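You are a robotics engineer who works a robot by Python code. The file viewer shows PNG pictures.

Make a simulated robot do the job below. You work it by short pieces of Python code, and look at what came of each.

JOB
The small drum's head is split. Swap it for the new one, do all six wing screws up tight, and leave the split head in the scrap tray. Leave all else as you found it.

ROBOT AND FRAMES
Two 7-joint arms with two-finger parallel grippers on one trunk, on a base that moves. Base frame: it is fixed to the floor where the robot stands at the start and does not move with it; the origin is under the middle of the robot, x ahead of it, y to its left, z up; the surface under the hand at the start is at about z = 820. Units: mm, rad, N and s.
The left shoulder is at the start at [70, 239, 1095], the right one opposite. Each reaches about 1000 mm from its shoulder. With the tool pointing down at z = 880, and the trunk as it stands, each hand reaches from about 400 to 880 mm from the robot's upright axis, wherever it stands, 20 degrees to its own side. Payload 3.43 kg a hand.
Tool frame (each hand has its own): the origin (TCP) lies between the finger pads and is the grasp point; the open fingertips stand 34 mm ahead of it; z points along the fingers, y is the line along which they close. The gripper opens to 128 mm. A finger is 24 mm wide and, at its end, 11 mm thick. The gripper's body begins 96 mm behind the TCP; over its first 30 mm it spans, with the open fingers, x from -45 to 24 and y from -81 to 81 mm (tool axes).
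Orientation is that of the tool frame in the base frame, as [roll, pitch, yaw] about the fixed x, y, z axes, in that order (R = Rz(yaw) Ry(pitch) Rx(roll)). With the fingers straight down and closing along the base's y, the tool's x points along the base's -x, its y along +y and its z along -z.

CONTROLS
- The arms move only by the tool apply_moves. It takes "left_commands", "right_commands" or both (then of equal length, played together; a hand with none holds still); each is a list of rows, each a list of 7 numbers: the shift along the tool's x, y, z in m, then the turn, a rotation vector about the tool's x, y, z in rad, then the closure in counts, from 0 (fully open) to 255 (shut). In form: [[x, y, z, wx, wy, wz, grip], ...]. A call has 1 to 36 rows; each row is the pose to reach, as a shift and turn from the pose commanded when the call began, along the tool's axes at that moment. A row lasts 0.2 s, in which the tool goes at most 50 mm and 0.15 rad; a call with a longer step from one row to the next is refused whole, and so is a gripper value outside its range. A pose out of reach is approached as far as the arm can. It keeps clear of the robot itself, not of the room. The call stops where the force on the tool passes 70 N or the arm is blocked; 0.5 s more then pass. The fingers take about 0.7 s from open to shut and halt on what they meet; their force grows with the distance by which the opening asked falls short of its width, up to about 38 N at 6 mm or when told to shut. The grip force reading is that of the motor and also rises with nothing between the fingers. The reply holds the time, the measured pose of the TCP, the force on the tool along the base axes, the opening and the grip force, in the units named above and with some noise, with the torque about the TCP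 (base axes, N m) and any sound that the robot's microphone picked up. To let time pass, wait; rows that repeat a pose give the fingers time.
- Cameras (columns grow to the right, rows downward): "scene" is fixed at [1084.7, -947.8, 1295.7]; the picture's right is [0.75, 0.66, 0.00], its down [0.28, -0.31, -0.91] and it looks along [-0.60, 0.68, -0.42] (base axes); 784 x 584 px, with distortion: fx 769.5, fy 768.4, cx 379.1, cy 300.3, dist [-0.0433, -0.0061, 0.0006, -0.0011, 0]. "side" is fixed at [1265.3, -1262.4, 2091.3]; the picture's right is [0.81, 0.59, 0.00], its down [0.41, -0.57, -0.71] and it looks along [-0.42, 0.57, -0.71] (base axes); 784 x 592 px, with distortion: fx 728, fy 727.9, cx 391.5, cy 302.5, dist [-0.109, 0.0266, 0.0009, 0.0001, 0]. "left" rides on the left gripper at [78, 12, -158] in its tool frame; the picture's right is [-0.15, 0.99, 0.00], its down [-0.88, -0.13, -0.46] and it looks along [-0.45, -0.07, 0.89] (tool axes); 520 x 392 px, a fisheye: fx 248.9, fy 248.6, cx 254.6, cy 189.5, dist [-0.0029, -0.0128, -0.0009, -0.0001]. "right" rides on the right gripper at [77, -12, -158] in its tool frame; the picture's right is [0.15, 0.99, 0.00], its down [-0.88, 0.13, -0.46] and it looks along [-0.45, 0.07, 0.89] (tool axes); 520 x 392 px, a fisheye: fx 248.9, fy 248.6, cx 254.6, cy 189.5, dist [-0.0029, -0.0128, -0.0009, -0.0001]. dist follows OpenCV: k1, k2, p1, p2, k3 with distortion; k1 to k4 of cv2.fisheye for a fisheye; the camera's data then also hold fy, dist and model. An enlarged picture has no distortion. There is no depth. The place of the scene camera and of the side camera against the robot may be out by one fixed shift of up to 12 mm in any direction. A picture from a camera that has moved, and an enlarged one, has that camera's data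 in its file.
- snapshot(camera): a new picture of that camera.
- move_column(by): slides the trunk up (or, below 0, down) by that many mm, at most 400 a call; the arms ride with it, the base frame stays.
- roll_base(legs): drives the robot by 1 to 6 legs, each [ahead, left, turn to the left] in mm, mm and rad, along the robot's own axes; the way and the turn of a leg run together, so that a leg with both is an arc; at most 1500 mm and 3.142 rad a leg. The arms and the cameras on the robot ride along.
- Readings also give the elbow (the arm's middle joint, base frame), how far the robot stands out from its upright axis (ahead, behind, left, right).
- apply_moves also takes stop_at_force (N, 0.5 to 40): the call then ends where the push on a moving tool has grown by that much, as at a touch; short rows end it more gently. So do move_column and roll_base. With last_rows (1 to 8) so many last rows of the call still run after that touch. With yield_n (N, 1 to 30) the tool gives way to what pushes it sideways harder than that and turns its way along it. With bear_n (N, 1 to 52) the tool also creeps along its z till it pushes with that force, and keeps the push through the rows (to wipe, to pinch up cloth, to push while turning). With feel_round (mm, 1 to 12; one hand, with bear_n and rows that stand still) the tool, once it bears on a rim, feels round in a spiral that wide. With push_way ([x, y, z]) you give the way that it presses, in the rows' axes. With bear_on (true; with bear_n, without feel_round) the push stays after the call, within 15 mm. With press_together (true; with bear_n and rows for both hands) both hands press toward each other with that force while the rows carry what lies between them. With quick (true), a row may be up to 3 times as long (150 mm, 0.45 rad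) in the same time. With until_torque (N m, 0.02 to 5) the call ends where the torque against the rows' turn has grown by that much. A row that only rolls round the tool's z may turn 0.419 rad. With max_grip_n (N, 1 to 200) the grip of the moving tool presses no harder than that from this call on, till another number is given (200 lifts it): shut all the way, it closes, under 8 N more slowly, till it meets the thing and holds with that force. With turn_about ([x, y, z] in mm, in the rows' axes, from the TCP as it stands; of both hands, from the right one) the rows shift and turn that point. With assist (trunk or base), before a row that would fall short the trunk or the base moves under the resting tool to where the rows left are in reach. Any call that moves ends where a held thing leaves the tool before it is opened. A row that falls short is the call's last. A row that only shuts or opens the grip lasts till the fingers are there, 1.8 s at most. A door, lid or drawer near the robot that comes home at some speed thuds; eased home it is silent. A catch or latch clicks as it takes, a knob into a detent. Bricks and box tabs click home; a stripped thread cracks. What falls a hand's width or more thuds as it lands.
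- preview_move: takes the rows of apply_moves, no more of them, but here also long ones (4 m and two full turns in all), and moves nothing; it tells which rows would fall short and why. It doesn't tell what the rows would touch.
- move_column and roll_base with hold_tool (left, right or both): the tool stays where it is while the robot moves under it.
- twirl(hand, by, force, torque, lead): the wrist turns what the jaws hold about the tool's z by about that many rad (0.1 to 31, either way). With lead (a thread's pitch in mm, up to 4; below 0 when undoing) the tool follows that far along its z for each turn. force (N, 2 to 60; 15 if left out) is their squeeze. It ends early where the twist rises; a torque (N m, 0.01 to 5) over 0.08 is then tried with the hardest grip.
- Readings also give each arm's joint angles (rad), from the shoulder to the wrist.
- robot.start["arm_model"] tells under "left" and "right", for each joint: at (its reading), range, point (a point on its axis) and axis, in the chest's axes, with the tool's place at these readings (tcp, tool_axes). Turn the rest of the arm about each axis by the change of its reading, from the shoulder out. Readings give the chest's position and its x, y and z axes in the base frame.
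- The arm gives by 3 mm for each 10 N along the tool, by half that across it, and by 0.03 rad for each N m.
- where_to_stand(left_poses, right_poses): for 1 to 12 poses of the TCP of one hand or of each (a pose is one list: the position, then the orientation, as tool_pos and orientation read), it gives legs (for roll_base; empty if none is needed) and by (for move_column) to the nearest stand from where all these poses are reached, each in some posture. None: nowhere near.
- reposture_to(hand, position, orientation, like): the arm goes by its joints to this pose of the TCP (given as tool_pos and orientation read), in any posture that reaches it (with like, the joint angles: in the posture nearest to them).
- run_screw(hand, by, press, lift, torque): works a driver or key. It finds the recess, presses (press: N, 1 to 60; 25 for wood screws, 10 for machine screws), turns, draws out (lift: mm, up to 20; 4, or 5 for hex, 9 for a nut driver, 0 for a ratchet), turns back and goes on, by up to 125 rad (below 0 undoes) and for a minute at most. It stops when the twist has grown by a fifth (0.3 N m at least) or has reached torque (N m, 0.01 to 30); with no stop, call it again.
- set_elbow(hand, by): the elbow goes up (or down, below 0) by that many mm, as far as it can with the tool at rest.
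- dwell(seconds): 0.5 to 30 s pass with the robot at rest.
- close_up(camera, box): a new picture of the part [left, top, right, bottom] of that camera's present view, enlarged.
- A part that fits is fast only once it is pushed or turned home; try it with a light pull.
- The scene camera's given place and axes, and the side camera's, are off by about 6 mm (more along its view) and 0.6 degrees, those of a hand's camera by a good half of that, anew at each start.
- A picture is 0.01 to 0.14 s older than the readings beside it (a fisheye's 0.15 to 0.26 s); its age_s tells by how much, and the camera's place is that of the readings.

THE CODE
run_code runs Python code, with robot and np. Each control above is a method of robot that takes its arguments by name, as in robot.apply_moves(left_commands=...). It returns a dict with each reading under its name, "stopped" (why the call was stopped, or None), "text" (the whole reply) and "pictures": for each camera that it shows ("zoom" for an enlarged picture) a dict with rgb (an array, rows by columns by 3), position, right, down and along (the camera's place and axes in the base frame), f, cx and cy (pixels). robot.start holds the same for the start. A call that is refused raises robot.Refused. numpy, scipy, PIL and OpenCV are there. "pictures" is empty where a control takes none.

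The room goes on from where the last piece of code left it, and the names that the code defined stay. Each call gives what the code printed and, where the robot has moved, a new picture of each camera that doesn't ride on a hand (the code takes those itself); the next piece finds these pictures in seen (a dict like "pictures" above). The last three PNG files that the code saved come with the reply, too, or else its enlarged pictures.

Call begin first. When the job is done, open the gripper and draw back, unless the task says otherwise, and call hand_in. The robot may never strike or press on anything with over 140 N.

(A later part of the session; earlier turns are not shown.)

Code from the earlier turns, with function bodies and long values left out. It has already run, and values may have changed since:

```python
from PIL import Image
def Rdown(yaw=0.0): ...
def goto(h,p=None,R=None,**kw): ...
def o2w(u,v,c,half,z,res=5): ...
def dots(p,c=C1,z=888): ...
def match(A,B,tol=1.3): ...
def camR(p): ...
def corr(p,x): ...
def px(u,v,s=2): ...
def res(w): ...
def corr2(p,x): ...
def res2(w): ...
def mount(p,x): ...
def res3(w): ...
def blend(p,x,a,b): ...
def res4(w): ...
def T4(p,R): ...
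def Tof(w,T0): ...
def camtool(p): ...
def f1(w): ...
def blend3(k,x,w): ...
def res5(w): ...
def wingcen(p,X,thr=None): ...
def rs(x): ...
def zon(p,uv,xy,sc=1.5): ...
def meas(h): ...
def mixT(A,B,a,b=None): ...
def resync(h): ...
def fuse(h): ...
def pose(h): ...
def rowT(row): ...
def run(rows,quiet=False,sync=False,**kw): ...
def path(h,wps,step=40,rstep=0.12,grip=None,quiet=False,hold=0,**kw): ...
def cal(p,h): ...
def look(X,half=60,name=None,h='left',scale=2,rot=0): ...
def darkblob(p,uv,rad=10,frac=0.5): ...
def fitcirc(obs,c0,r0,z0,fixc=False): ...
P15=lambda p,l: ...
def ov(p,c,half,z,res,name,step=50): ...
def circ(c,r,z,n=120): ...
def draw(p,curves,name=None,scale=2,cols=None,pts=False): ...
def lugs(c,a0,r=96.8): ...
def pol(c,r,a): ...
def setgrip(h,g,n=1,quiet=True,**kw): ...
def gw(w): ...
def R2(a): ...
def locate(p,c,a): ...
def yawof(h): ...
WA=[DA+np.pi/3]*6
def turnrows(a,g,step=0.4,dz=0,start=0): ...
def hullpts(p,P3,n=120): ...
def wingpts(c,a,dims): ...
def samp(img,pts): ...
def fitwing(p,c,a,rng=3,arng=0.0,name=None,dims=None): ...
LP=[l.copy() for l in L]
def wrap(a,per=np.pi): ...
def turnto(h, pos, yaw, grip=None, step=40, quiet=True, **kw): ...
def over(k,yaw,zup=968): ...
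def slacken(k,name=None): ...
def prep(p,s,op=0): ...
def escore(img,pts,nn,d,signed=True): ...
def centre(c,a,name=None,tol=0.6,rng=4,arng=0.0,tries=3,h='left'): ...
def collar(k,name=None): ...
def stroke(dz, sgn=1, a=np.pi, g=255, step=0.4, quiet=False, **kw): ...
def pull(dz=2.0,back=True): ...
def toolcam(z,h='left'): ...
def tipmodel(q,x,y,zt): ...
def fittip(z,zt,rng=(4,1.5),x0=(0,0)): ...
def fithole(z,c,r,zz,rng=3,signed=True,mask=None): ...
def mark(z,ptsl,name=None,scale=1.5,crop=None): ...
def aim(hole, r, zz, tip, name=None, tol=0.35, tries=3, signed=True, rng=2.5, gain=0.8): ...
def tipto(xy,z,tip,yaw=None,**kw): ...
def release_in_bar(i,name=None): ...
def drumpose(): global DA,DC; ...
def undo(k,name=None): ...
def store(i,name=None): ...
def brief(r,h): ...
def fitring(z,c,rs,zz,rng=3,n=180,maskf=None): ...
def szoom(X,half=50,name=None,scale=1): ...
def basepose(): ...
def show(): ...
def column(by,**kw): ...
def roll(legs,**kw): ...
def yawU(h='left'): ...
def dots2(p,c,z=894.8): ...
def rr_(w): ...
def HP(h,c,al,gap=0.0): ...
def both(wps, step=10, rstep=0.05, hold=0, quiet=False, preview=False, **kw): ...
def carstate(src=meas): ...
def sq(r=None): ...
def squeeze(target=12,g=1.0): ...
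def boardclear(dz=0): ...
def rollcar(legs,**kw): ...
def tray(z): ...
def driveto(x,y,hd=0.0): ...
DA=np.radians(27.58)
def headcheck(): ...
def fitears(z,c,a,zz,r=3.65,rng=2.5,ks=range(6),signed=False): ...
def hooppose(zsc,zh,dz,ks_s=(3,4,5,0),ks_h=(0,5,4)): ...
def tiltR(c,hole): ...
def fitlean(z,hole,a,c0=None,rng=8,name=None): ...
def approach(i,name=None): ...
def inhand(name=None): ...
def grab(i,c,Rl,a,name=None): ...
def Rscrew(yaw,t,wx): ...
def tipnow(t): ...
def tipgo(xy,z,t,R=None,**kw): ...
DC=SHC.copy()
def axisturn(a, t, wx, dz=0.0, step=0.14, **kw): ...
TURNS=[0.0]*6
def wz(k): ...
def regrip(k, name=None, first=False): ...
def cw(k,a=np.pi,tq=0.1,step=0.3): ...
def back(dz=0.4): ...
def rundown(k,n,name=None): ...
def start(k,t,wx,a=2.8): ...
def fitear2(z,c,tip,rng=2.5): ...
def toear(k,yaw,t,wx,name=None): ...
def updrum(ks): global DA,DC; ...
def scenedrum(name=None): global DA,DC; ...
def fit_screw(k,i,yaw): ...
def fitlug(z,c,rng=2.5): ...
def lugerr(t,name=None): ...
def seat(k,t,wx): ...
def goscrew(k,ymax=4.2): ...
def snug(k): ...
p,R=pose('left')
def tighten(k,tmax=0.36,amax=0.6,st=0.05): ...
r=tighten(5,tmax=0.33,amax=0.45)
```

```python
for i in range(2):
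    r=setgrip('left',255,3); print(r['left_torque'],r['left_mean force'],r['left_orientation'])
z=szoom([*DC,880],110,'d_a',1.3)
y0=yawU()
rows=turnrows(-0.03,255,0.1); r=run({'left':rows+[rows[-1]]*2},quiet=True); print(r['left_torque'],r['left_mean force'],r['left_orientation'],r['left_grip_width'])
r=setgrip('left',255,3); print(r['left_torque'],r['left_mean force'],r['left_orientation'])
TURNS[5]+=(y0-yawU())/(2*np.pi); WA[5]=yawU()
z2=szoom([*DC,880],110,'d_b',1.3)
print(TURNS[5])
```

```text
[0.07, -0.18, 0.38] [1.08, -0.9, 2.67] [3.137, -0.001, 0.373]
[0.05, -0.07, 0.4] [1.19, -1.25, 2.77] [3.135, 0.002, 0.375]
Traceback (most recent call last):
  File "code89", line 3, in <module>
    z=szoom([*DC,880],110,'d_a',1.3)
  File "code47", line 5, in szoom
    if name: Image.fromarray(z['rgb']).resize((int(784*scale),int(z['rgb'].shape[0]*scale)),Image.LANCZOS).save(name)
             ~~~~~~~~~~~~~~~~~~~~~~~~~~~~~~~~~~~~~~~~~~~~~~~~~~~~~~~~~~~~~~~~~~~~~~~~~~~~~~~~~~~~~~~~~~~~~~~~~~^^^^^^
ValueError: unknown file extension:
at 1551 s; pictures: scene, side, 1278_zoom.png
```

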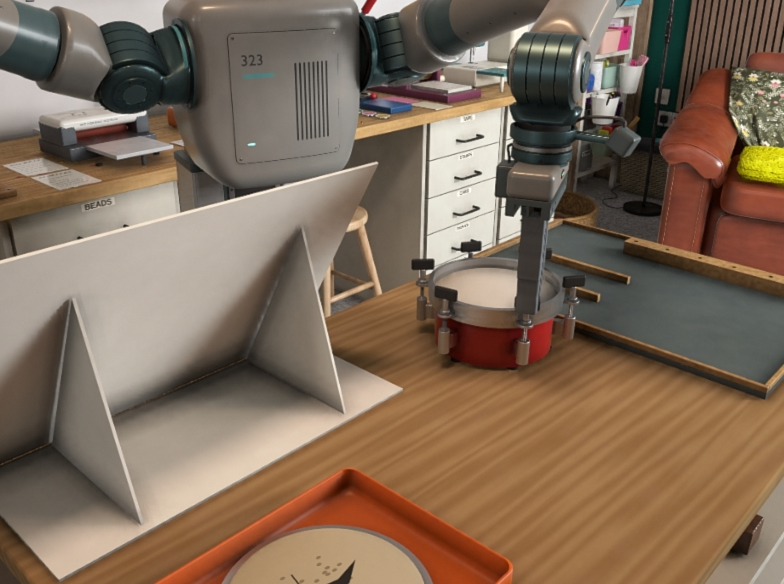

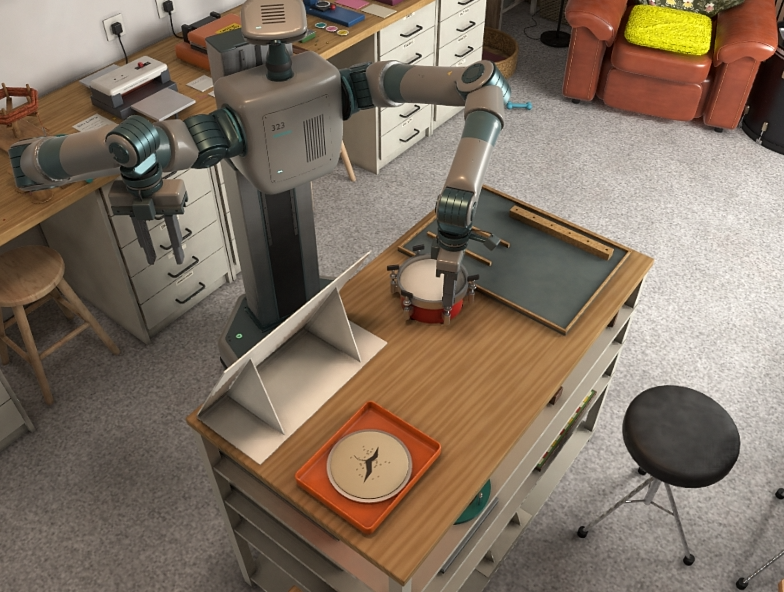

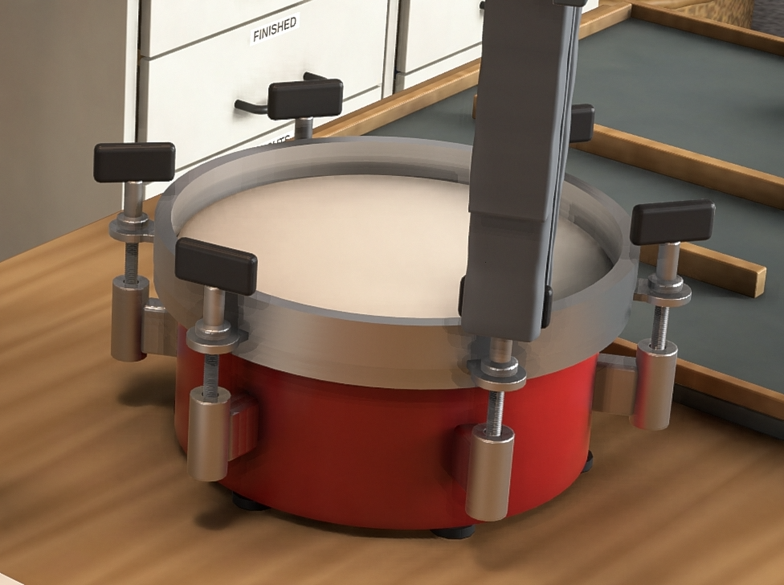

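```python
z=szoom([*DC,880],110,'d_a.png',1.0)
y0=yawU()
rows=turnrows(-0.03,255,0.1); r=run({'left':rows+[rows[-1]]*2},quiet=True); print(r['left_torque'],r['left_mean force'],r['left_orientation'],r['left_grip_width'])
r=setgrip('left',255,3); print(r['left_torque'],r['left_mean force'],r['left_orientation'])
TURNS[5]+=(y0-yawU())/(2*np.pi); WA[5]=yawU()
z2=szoom([*DC,880],110,'d_b.png',1.0)
print(TURNS[5])
d=np.abs(z['rgb'].astype(int)-z2['rgb'].astype(int)).sum(2)
Image.fromarray(np.clip(d*2,0,255).astype(np.uint8)).save('d_diff.png')
```

```text
[-0.06, 0.0, 0.49] [0.0, -2.05, 3.33] [3.137, 0.005, 0.346] 5.5
[-0.04, 0.0, 0.53] [-0.65, -2.83, 2.66] [3.134, 0.003, 0.344]
4.018360987212935
at 1552 s; pictures: scene, side, d_a.png, d_b.png, d_diff.png
```

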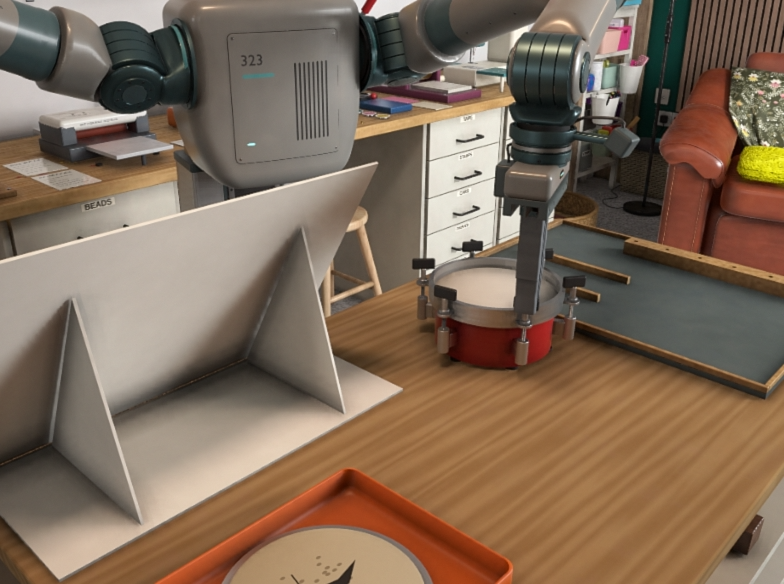

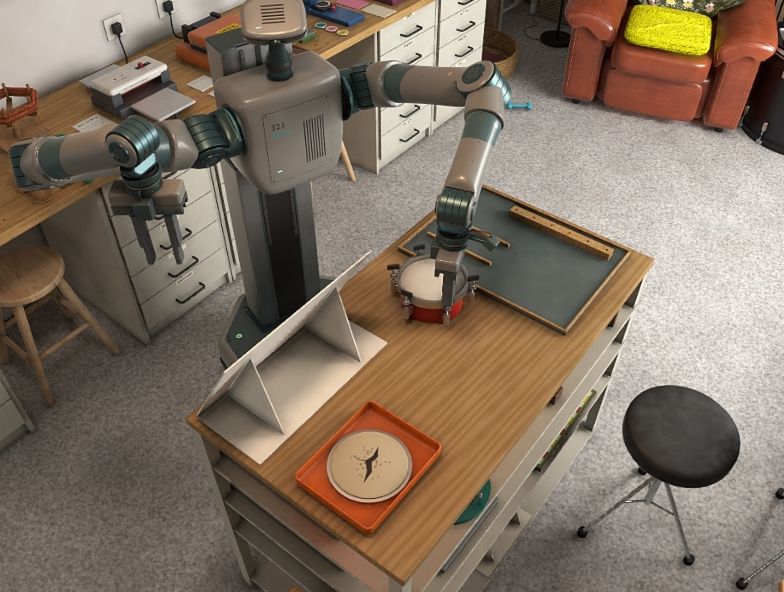

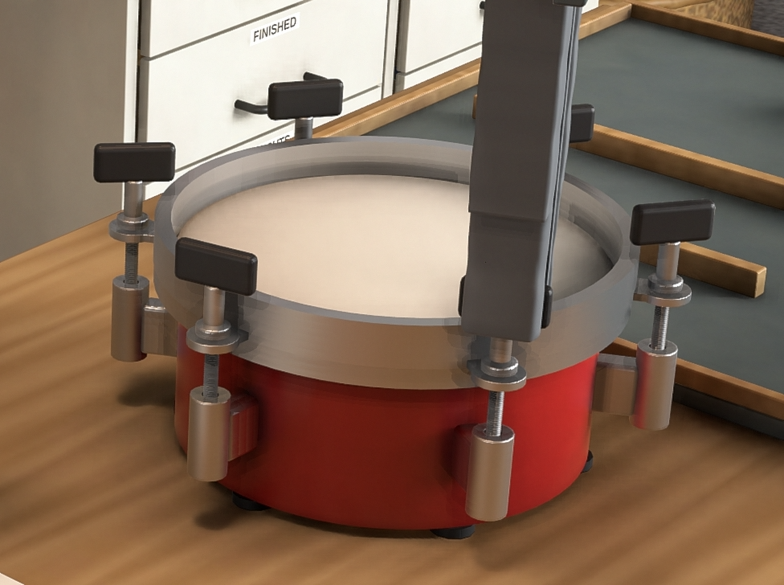

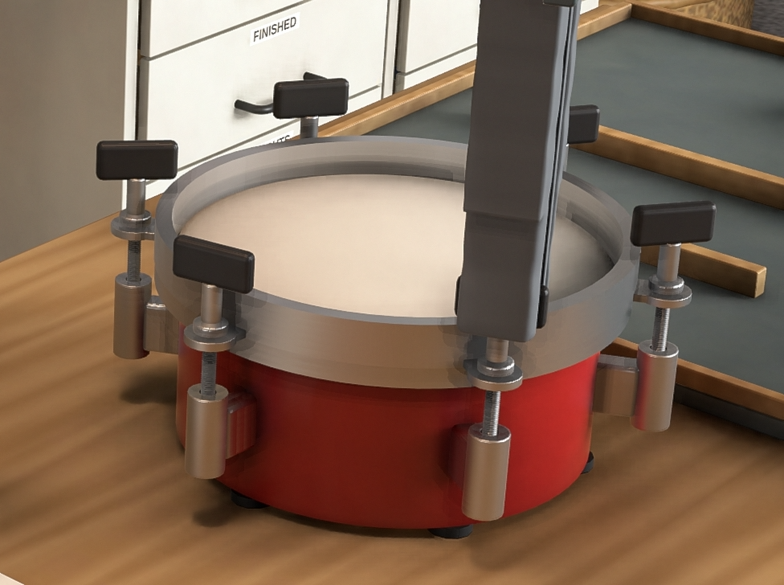

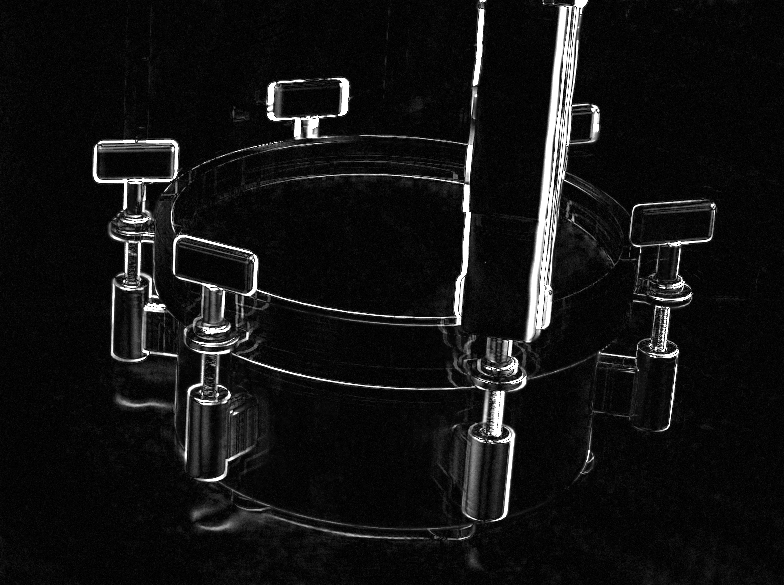

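```python
def release():
    rows=turnrows(0.015,255,0.1); run({'left':rows+[rows[-1]]},quiet=True)
    setgrip('left',gw(40),1)
def lift(z=1060):
    p,R=pose('left'); goto('left',[p[0],p[1],z],step=20,quiet=True)
def final(k,tmax=0.43):
    goscrew(k)
    y0=yawU(); r=setgrip('left',255,1); assert 4<r['left_grip_width']<6.5,r['left_grip_width']
    tot=0; log=[]
    while tot<0.62:
        st=0.1 if tot<0.19 else (0.05 if tot<0.34 else 0.025)
        rows=turnrows(-st,255,0.05); r=run({'left':rows+[rows[-1]]*2},quiet=True); tot+=st
        log.append((round(tot,3),r['left_torque'][2]))
        assert not r['stopped'],r['stopped']
        if 'crack' in r['text']: print(r['text']); break
        if r['left_torque'][2]>=tmax:
            r=setgrip('left',255,2); log.append(('hold',r['left_torque'][2]))
            if r['left_torque'][2]>=tmax-0.02: break
    TURNS[k]+=(y0-yawU())/(2*np.pi); WA[k]=yawU()
    print('  screw',k,'turns',round(TURNS[k],3),log,'F',r.get('left_mean force'),'w',r['left_grip_width'])
    release(); lift(); scenedrum()
release(); lift(); scenedrum()
final(2)
```

```text
drum [ 612.21 -167.73] 23.85 [5, 2, 0, 3, 1, 4] 0.5
   wing [ 533.8  -111.14  919.15] 4.052 score 0.79 e [-1.33  0.24 25.34] da 0.021
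   wing [ 533.14 -111.67  919.15] 4.049 score 0.79 e [-0.97  0.07 25.03] da 0.001
   wing [ 533.73 -111.98  919.15] 4.053 score 0.79 e [-0.27  0.65 25.16] da 0.004
  screw 2 turns 4.014 [(0.1, 0.16), (0.2, 0.22), (0.25, 0.25), (0.3, 0.28), (0.35, 0.27), (0.375, 0.36), (0.4, 0.3), (0.425, 0.4), (0.45, 0.43), ('hold', 0.43)] F [2.7, 3.07, 0.01] w 5.6
   drum [ 610.94 -168.58] 22.76 [5, 2, 0, 3, 1, 4] 0.55
at 1573 s; pictures: scene, side, 1295_zoom.png, 1298_zoom.png, 1313_zoom.png
```

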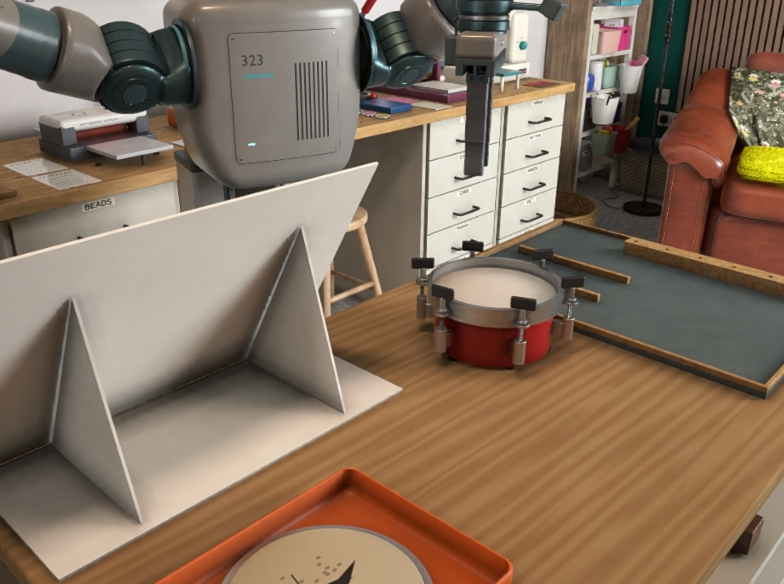

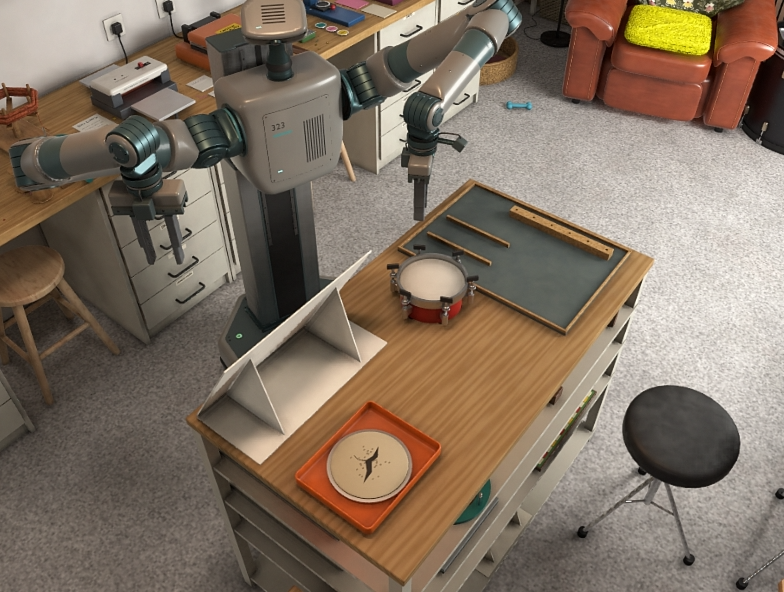

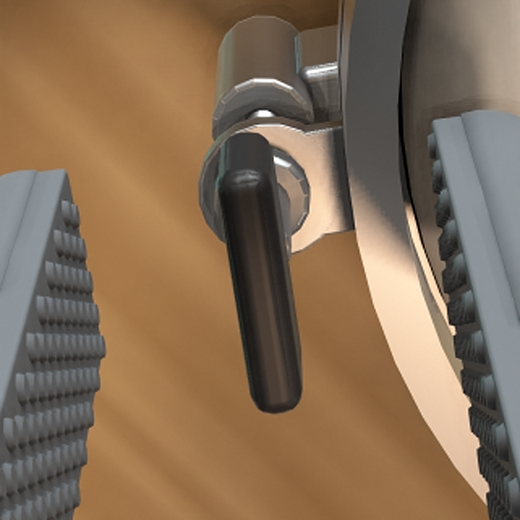

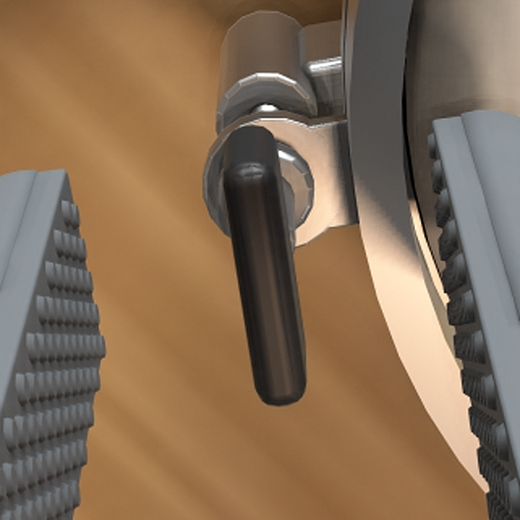

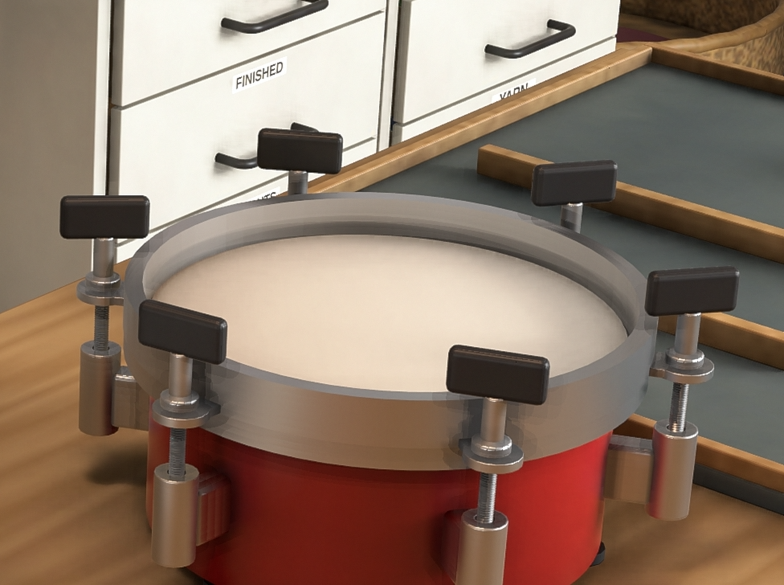

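```python
final(0); final(3); final(1)
print(WA[4], LP[4])
```

```text
wing [ 698.74 -130.05  919.15] 4.03 score 0.71 e [ 0.04 -2.47 25.5 ] da 0.009
   wing [ 697.71 -131.29  919.15] 4.032 score 0.69 e [-1.77 -0.37 25.33] da 0.002
   wing [ 698.01 -131.13  919.15] 4.031 score 0.7 e [ 0.14  0.22 25.18] da 0.0
  screw 0 turns 4.019 [(0.1, 0.2), (0.2, 0.2), (0.25, 0.24), (0.3, 0.31), (0.35, 0.3), (0.375, 0.3), (0.4, 0.29), (0.425, 0.26), (0.45, 0.42), (0.475, 0.47), ('hold', 0.49)] F [1.5, -3.81, 0.1] w 5.6
   drum [ 609.68 -168.16] 21.07 [5, 2, 0, 3, 1, 4] 0.52
   wing [ 519.98 -202.36  919.14] 3.857 score 0.71 e [ 0.56  0.18 25.59] da 0.013
  screw 3 turns 4.018 [(0.1, 0.21), (0.2, 0.26), (0.25, 0.3), (0.3, 0.32), (0.35, 0.28), (0.375, 0.42), (0.4, 0.48), ('hold', 0.46)] F [-1.54, 4.42, -0.29] w 5.4
   drum [ 610.71 -169.36] 19.23 [5, 2, 0, 3, 1, 4] 0.52
   wing [628.3  -73.54 919.14] 3.997 score 0.68 e [-0.09 -1.7  25.24] da 0.023
   wing [627.34 -74.18 919.14] 3.996 score 0.67 e [-1.17  0.3  25.52] da 0.003
   wing [627.9  -74.83 919.14] 3.994 score 0.67 e [-0.31  0.62 25.07] da 0.001
  screw 1 turns 4.015 [(0.1, 0.15), (0.2, 0.19), (0.25, 0.25), (0.3, 0.3), (0.35, 0.29), (0.375, 0.31), (0.4, 0.29), (0.425, 0.31), (0.45, 0.5), ('hold', 0.45)] F [2.32, -0.73, 0.1] w 5.5
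   drum [ 610.66 -169.2 ] 18.77 [5, 2, 0, 3, 1, 4] 0.52
3.1899599307315016 [ 591.812 -264.148]
at 1622 s; pictures: scene, side, 1364_zoom.png, 1367_zoom.png, 1382_zoom.png
```

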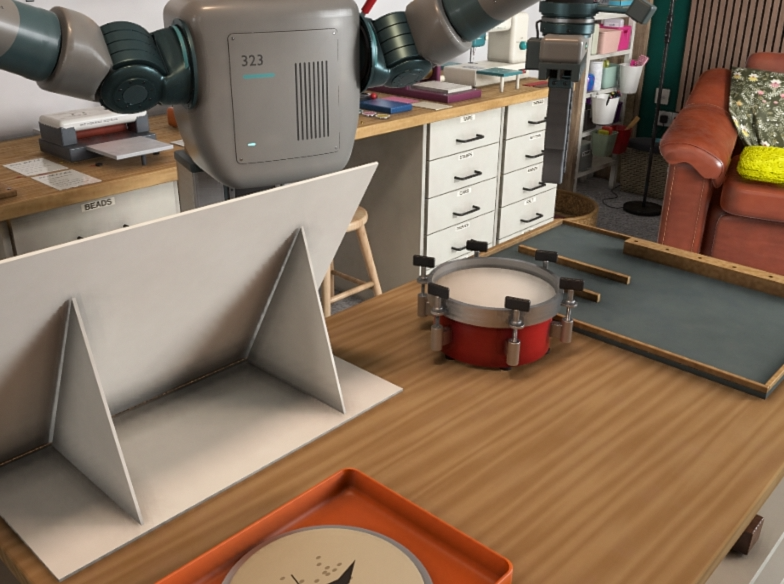

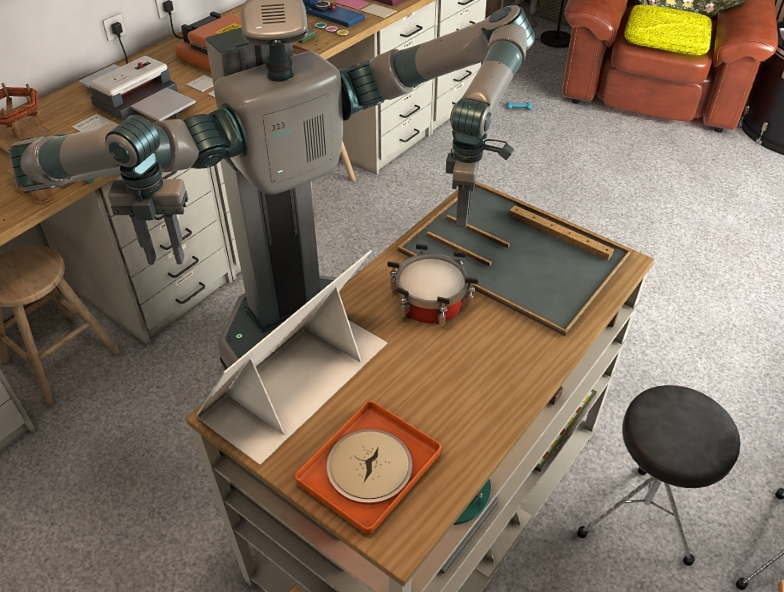

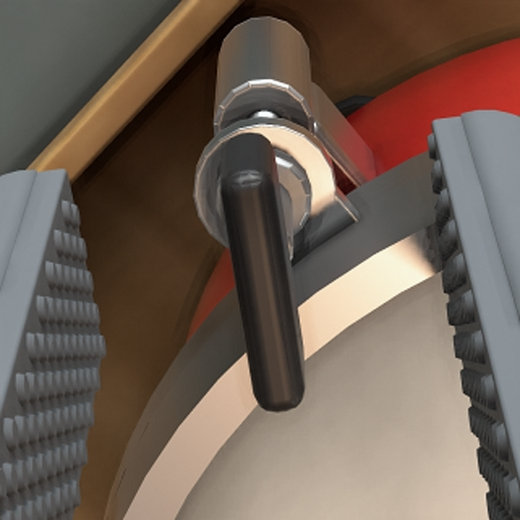

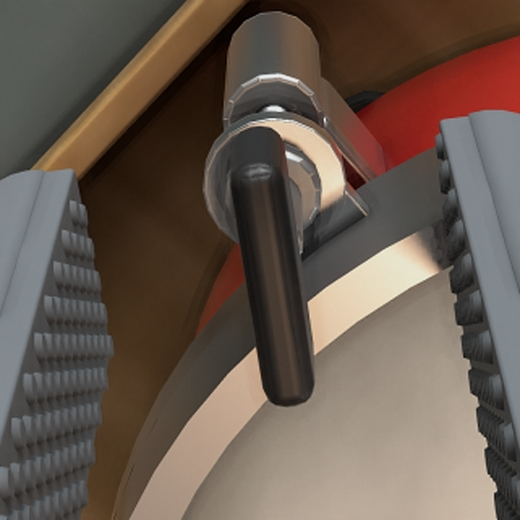

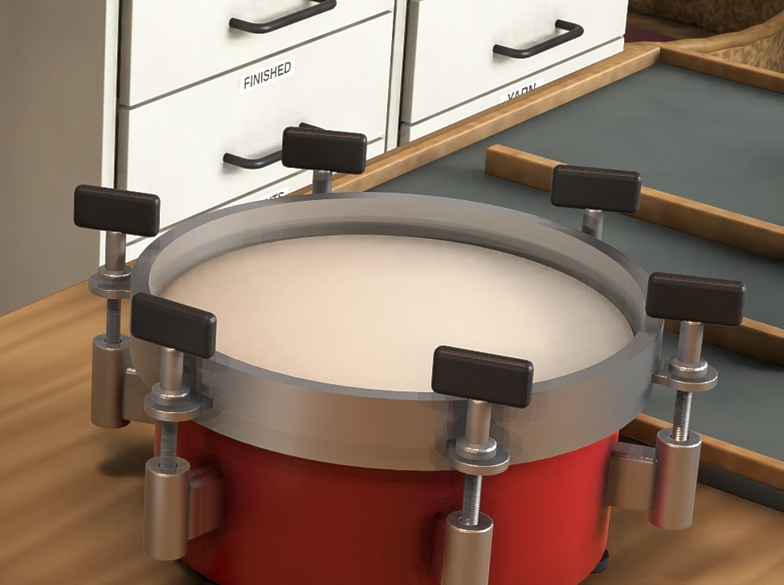

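```python
print(yawU(),pose('left')[0])
```

```text
3.566919242816113 [ 628.035  -74.659 1060.028]
at 1622 s; pictures: none, as the robot has not moved
```

```python
phi=DA+np.pi/6; P=pol(DC,83.4,phi)
turnto('left',[*P,985],phi+np.pi/2,grip=gw(20))
r=goto('left',[*P,948],Rdown(phi+np.pi/2),step=8,stop_at_force=6,quiet=True,hold=1); print(r['stopped'],r['left_tool_pos'])
z=look([*P,906],45,'h1.png')
z=szoom([*P,906],50,'h2.png',1.0)
```

```text
None [664.8, -106.7, 950.5]
at 1626 s; pictures: scene, side, h1.png, h2.png
```

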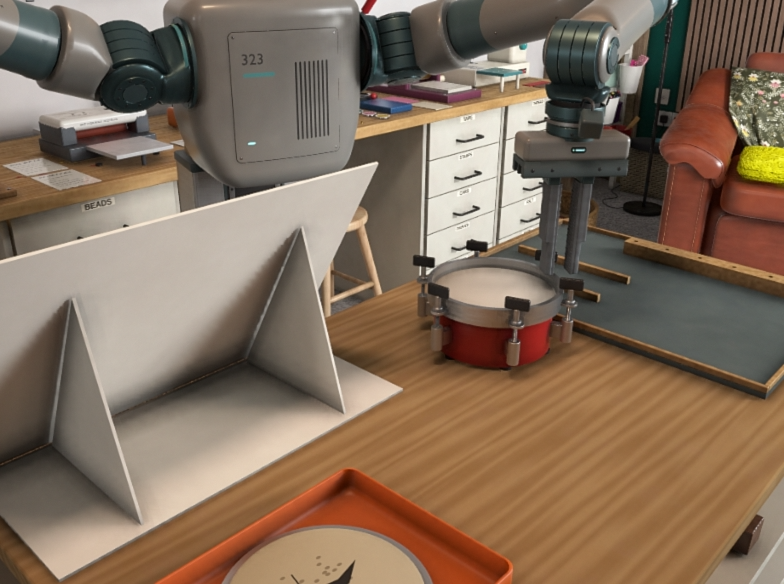

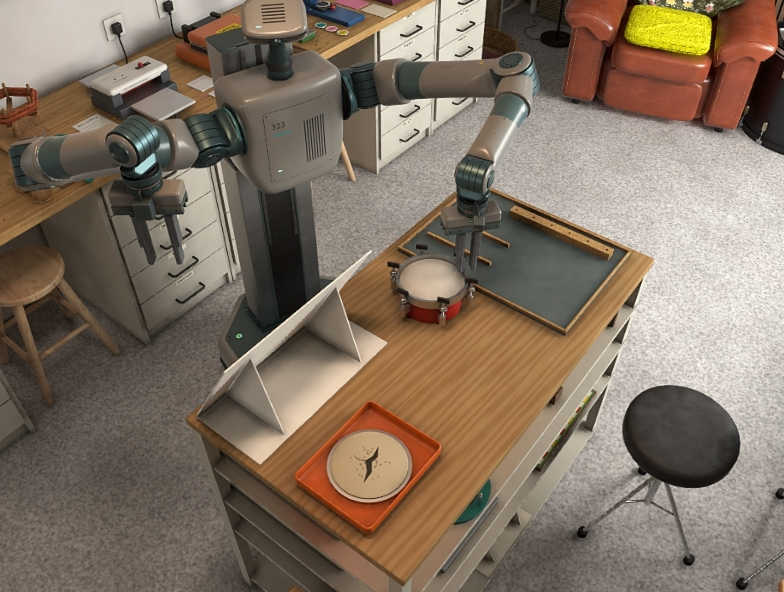

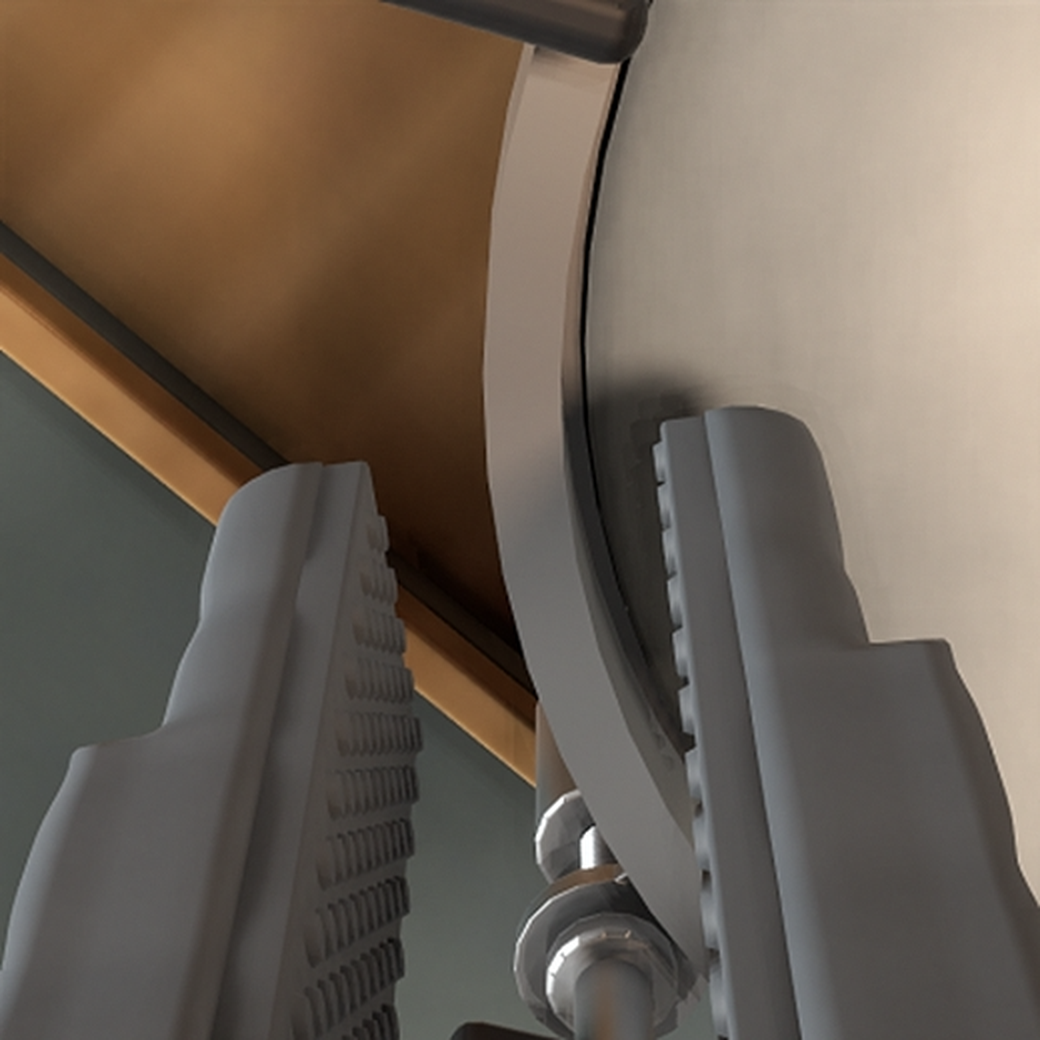

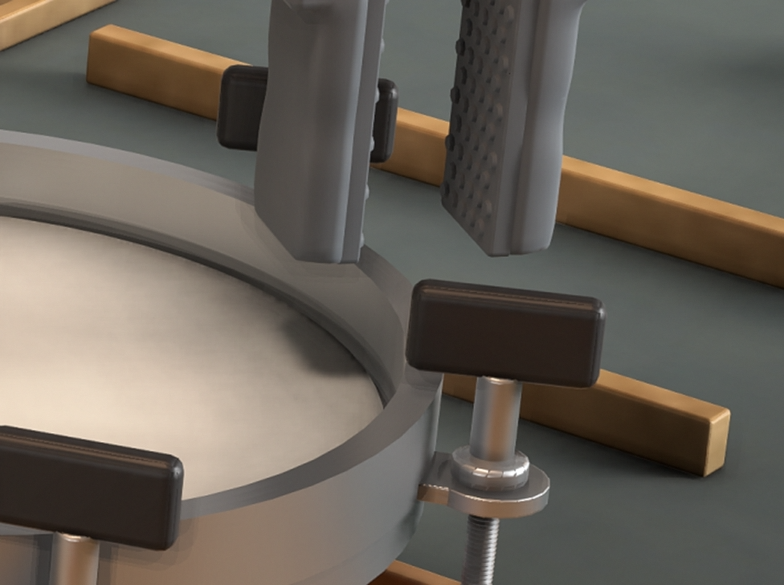

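```python
r=goto('left',[*P,931.5],Rdown(phi+np.pi/2),step=4,stop_at_force=6,quiet=True,hold=1); print(r['stopped'],r['left_tool_pos'])
assert not r['stopped']
r=setgrip('left',255,1); r=setgrip('left',255,2); print(r['left_grip_width'],r['left_mean force'],r['left_torque'])
da=np.radians(13)
wps=[([*pol(DC,83.4,phi+da*i/6),931.5],Rdown(phi+da*i/6+np.pi/2)) for i in range(1,7)]
r=path('left',wps,step=2,rstep=0.02,hold=2,stop_at_force=20,quiet=True); print(r['stopped'],r['left_tool_pos'],r['left_grip_width'],r.get('left_mean force'),r['left_torque'])
setgrip('left',gw(20),1)
lift(1060)
DAo=DA; DA=DA+np.radians(10)
for k in range(6): WA[k]+=DA-DAo
scenedrum('dr.png'); print(LP[4],WA[4])
```

```text
None [664.6, -105.9, 932.6]
3.5 [0.49, 0.64, -0.05] [-0.02, -0.06, 0.03]
None [650.3, -96.6, 931.7] 3.5 [0.81, 0.51, 2.66] [0.16, 0.25, -0.4]
   drum [ 609.81 -168.42] 29.57 [5, 2, 0, 3, 1, 4] 0.46
[ 609.086 -265.219] 3.3783665988856395
at 1634 s; pictures: scene, side, dr.png
```

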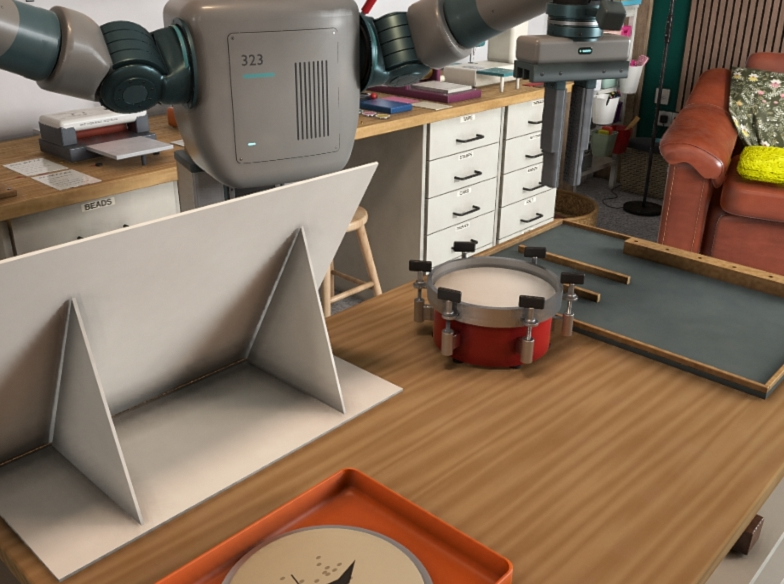

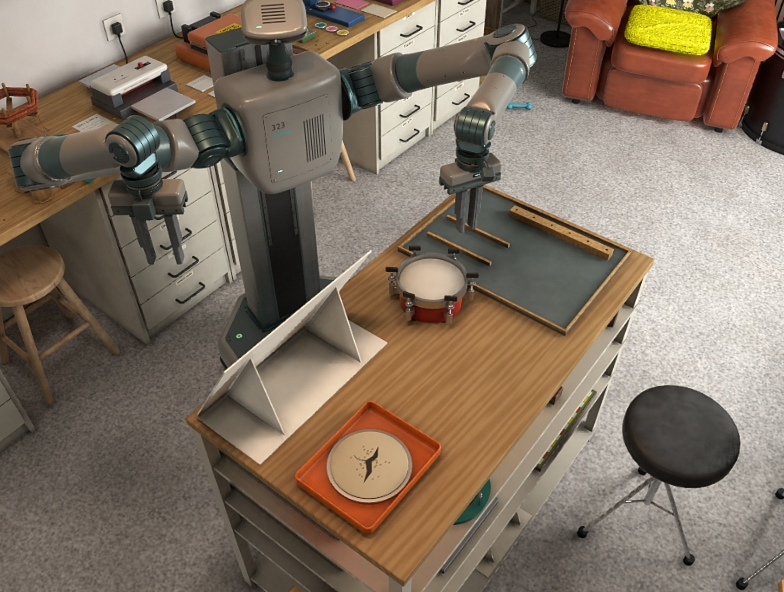

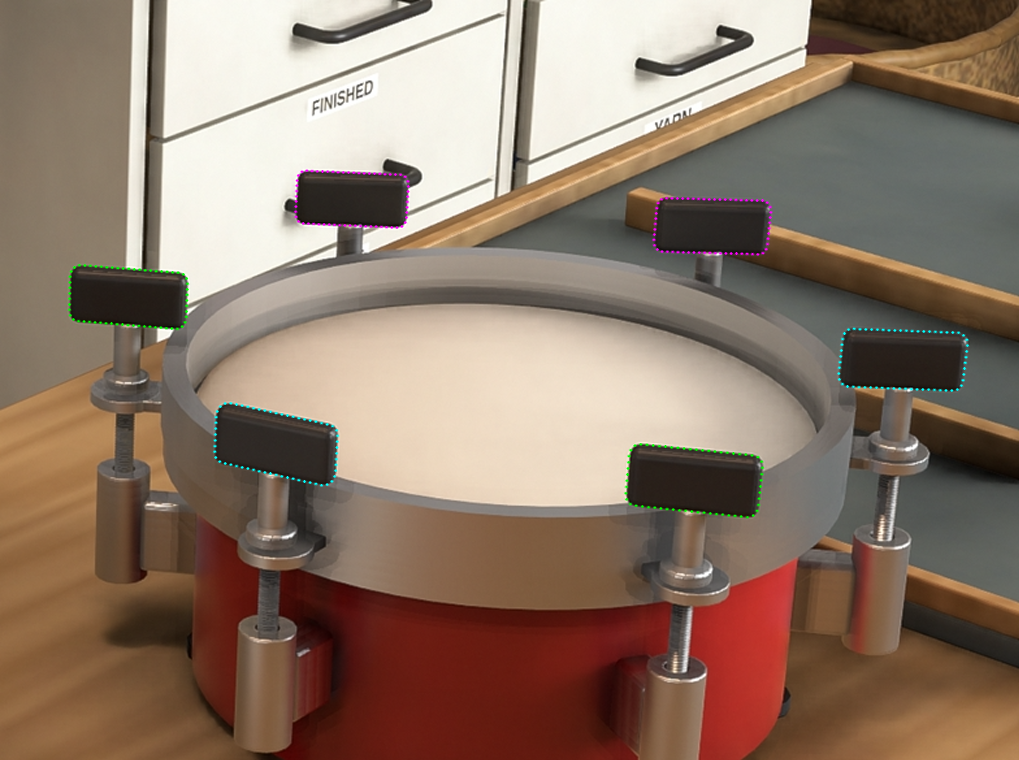

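```python
turnto('left',[*DC,1060],WA[4],grip=gw(40))
goto('left',[*LP[4],1060],Rdown(WA[4]),step=20,quiet=True,stop_at_force=8)
final(4); print(np.round(TURNS,3))
```

```text
wing [ 608.21 -264.23  919.14] 3.375 score 0.67 e [-0.72 -1.05 25.63] da 0.002
   wing [ 607.7  -264.11  919.14] 3.374 score 0.67 e [-0.77 -0.74 25.67] da -0.006
   wing [ 607.12 -263.53  919.14] 3.376 score 0.66 e [-0.59 -0.12 25.63] da 0.001
  screw 4 turns 4.01 [(0.1, 0.22), (0.2, 0.28), (0.25, 0.3), (0.3, 0.32), (0.35, 0.29), (0.375, 0.31), (0.4, 0.47), ('hold', 0.45)] F [-2.34, 0.57, -0.52] w 5.6
   drum [ 609.89 -168.78] 28.95 [5, 2, 0, 3, 1, 4] 0.48
[4.019 4.015 4.014 4.018 4.01  4.018]
at 1656 s; pictures: scene, side, 1406_zoom.png, 1409_zoom.png, 1422_zoom.png
```

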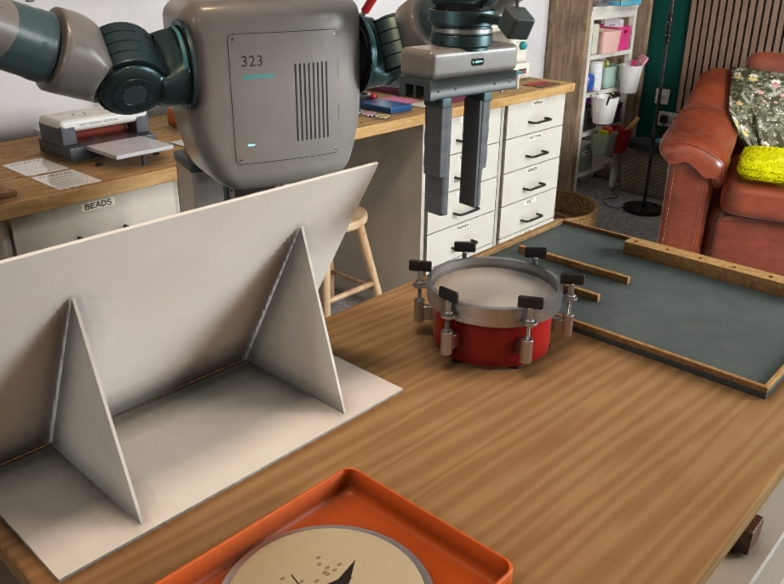

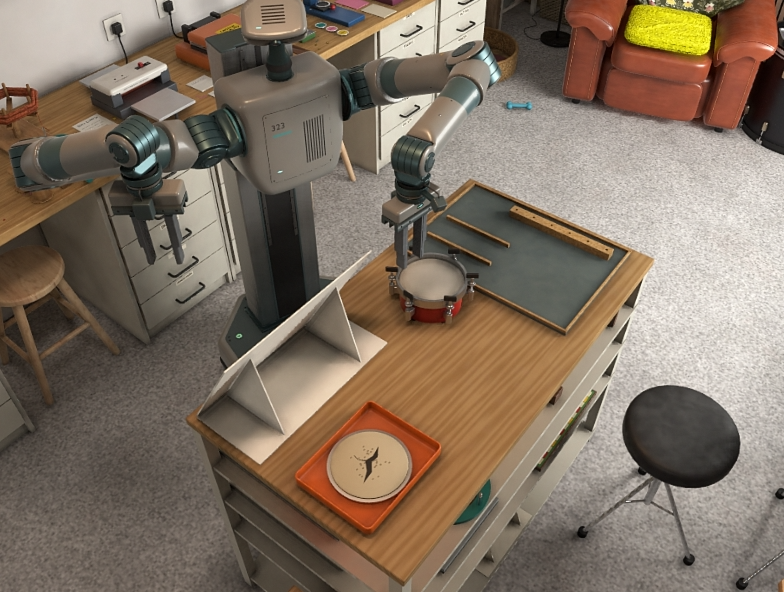

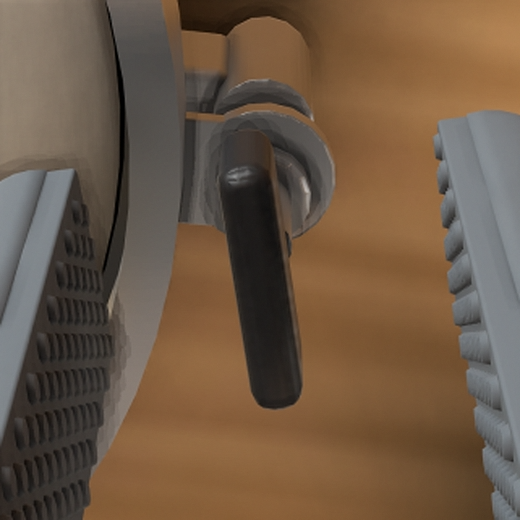

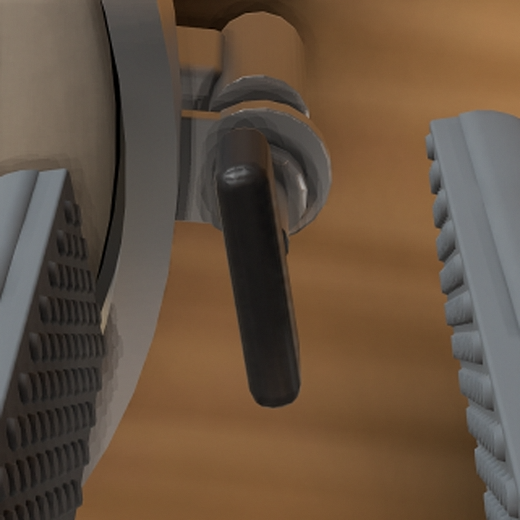

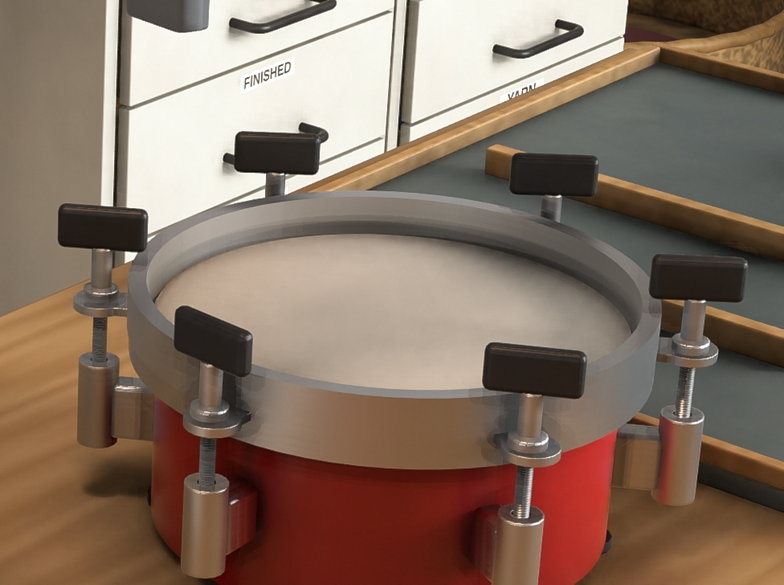

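```python
def check(k,tmax=0.38):
    goscrew(k)
    y0=yawU(); r=setgrip('left',255,1); assert 4<r['left_grip_width']<6.5,r['left_grip_width']
    r=setgrip('left',255,2); log=[(0,r['left_torque'][2])]; tot=0
    while tot<0.3 and r['left_torque'][2]<tmax:
        rows=turnrows(-0.02,255,0.05); r=run({'left':rows+[rows[-1]]*2},quiet=True); tot+=0.02
        log.append((round(tot,3),r['left_torque'][2]))
        assert not r['stopped'],r['stopped']
    print('  check',k,log)
    WA[k]=yawU()
    release(); lift(); scenedrum()
goto('left',[*DC,1060],step=20,quiet=True)
for k in (5,2,0): check(k)
```

```text
wing [ 691.94 -216.83  919.09] 3.618 score 0.64 e [-0.22 -2.38 25.25] da 0.085
   wing [ 690.48 -217.6   919.09] 3.623 score 0.68 e [-1.52 -0.3  25.36] da 0.018
   wing [ 690.91 -218.58  919.09] 3.621 score 0.68 e [-0.32  0.29 25.34] da -0.0
  check 5 [(0, -0.02), (0.02, 0.14), (0.04, 0.35), (0.06, 0.4)]
   drum [ 610.04 -168.78] 28.44 [5, 2, 0, 3, 1, 4] 0.51
   wing [ 528.11 -118.06  919.09] 3.756 score 0.73 e [ 0.13  0.37 26.12] da 0.075
   wing [ 526.58 -118.74  919.09] 3.762 score 0.73 e [-1.54  0.36 25.94] da 0.014
   wing [ 527.01 -118.84  919.09] 3.759 score 0.72 e [ 0.    0.14 25.53] da 0.001
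  check 2 [(0, -0.03), (0.02, 0.15), (0.04, 0.35), (0.06, 0.43)]
   drum [ 610.23 -169.14] 28.02 [5, 2, 0, 3, 1, 4] 0.53
   wing [ 694.45 -123.4   919.09] 3.734 score 0.68 e [-1.22 -0.55 26.35] da 0.081
   wing [ 693.76 -123.74  919.09] 3.744 score 0.69 e [-1.05 -0.54 26.08] da 0.023
   wing [ 693.43 -123.33  919.09] 3.742 score 0.69 e [-0.36 -0.42 25.65] da 0.003
  check 0 [(0, -0.04), (0.02, 0.12), (0.04, 0.24), (0.06, 0.39)]
   drum [ 610.39 -169.46] 27.45 [5, 2, 0, 3, 1, 4] 0.51
at 1694 s; pictures: scene, side, 1469_zoom.png, 1472_zoom.png, 1481_zoom.png
```

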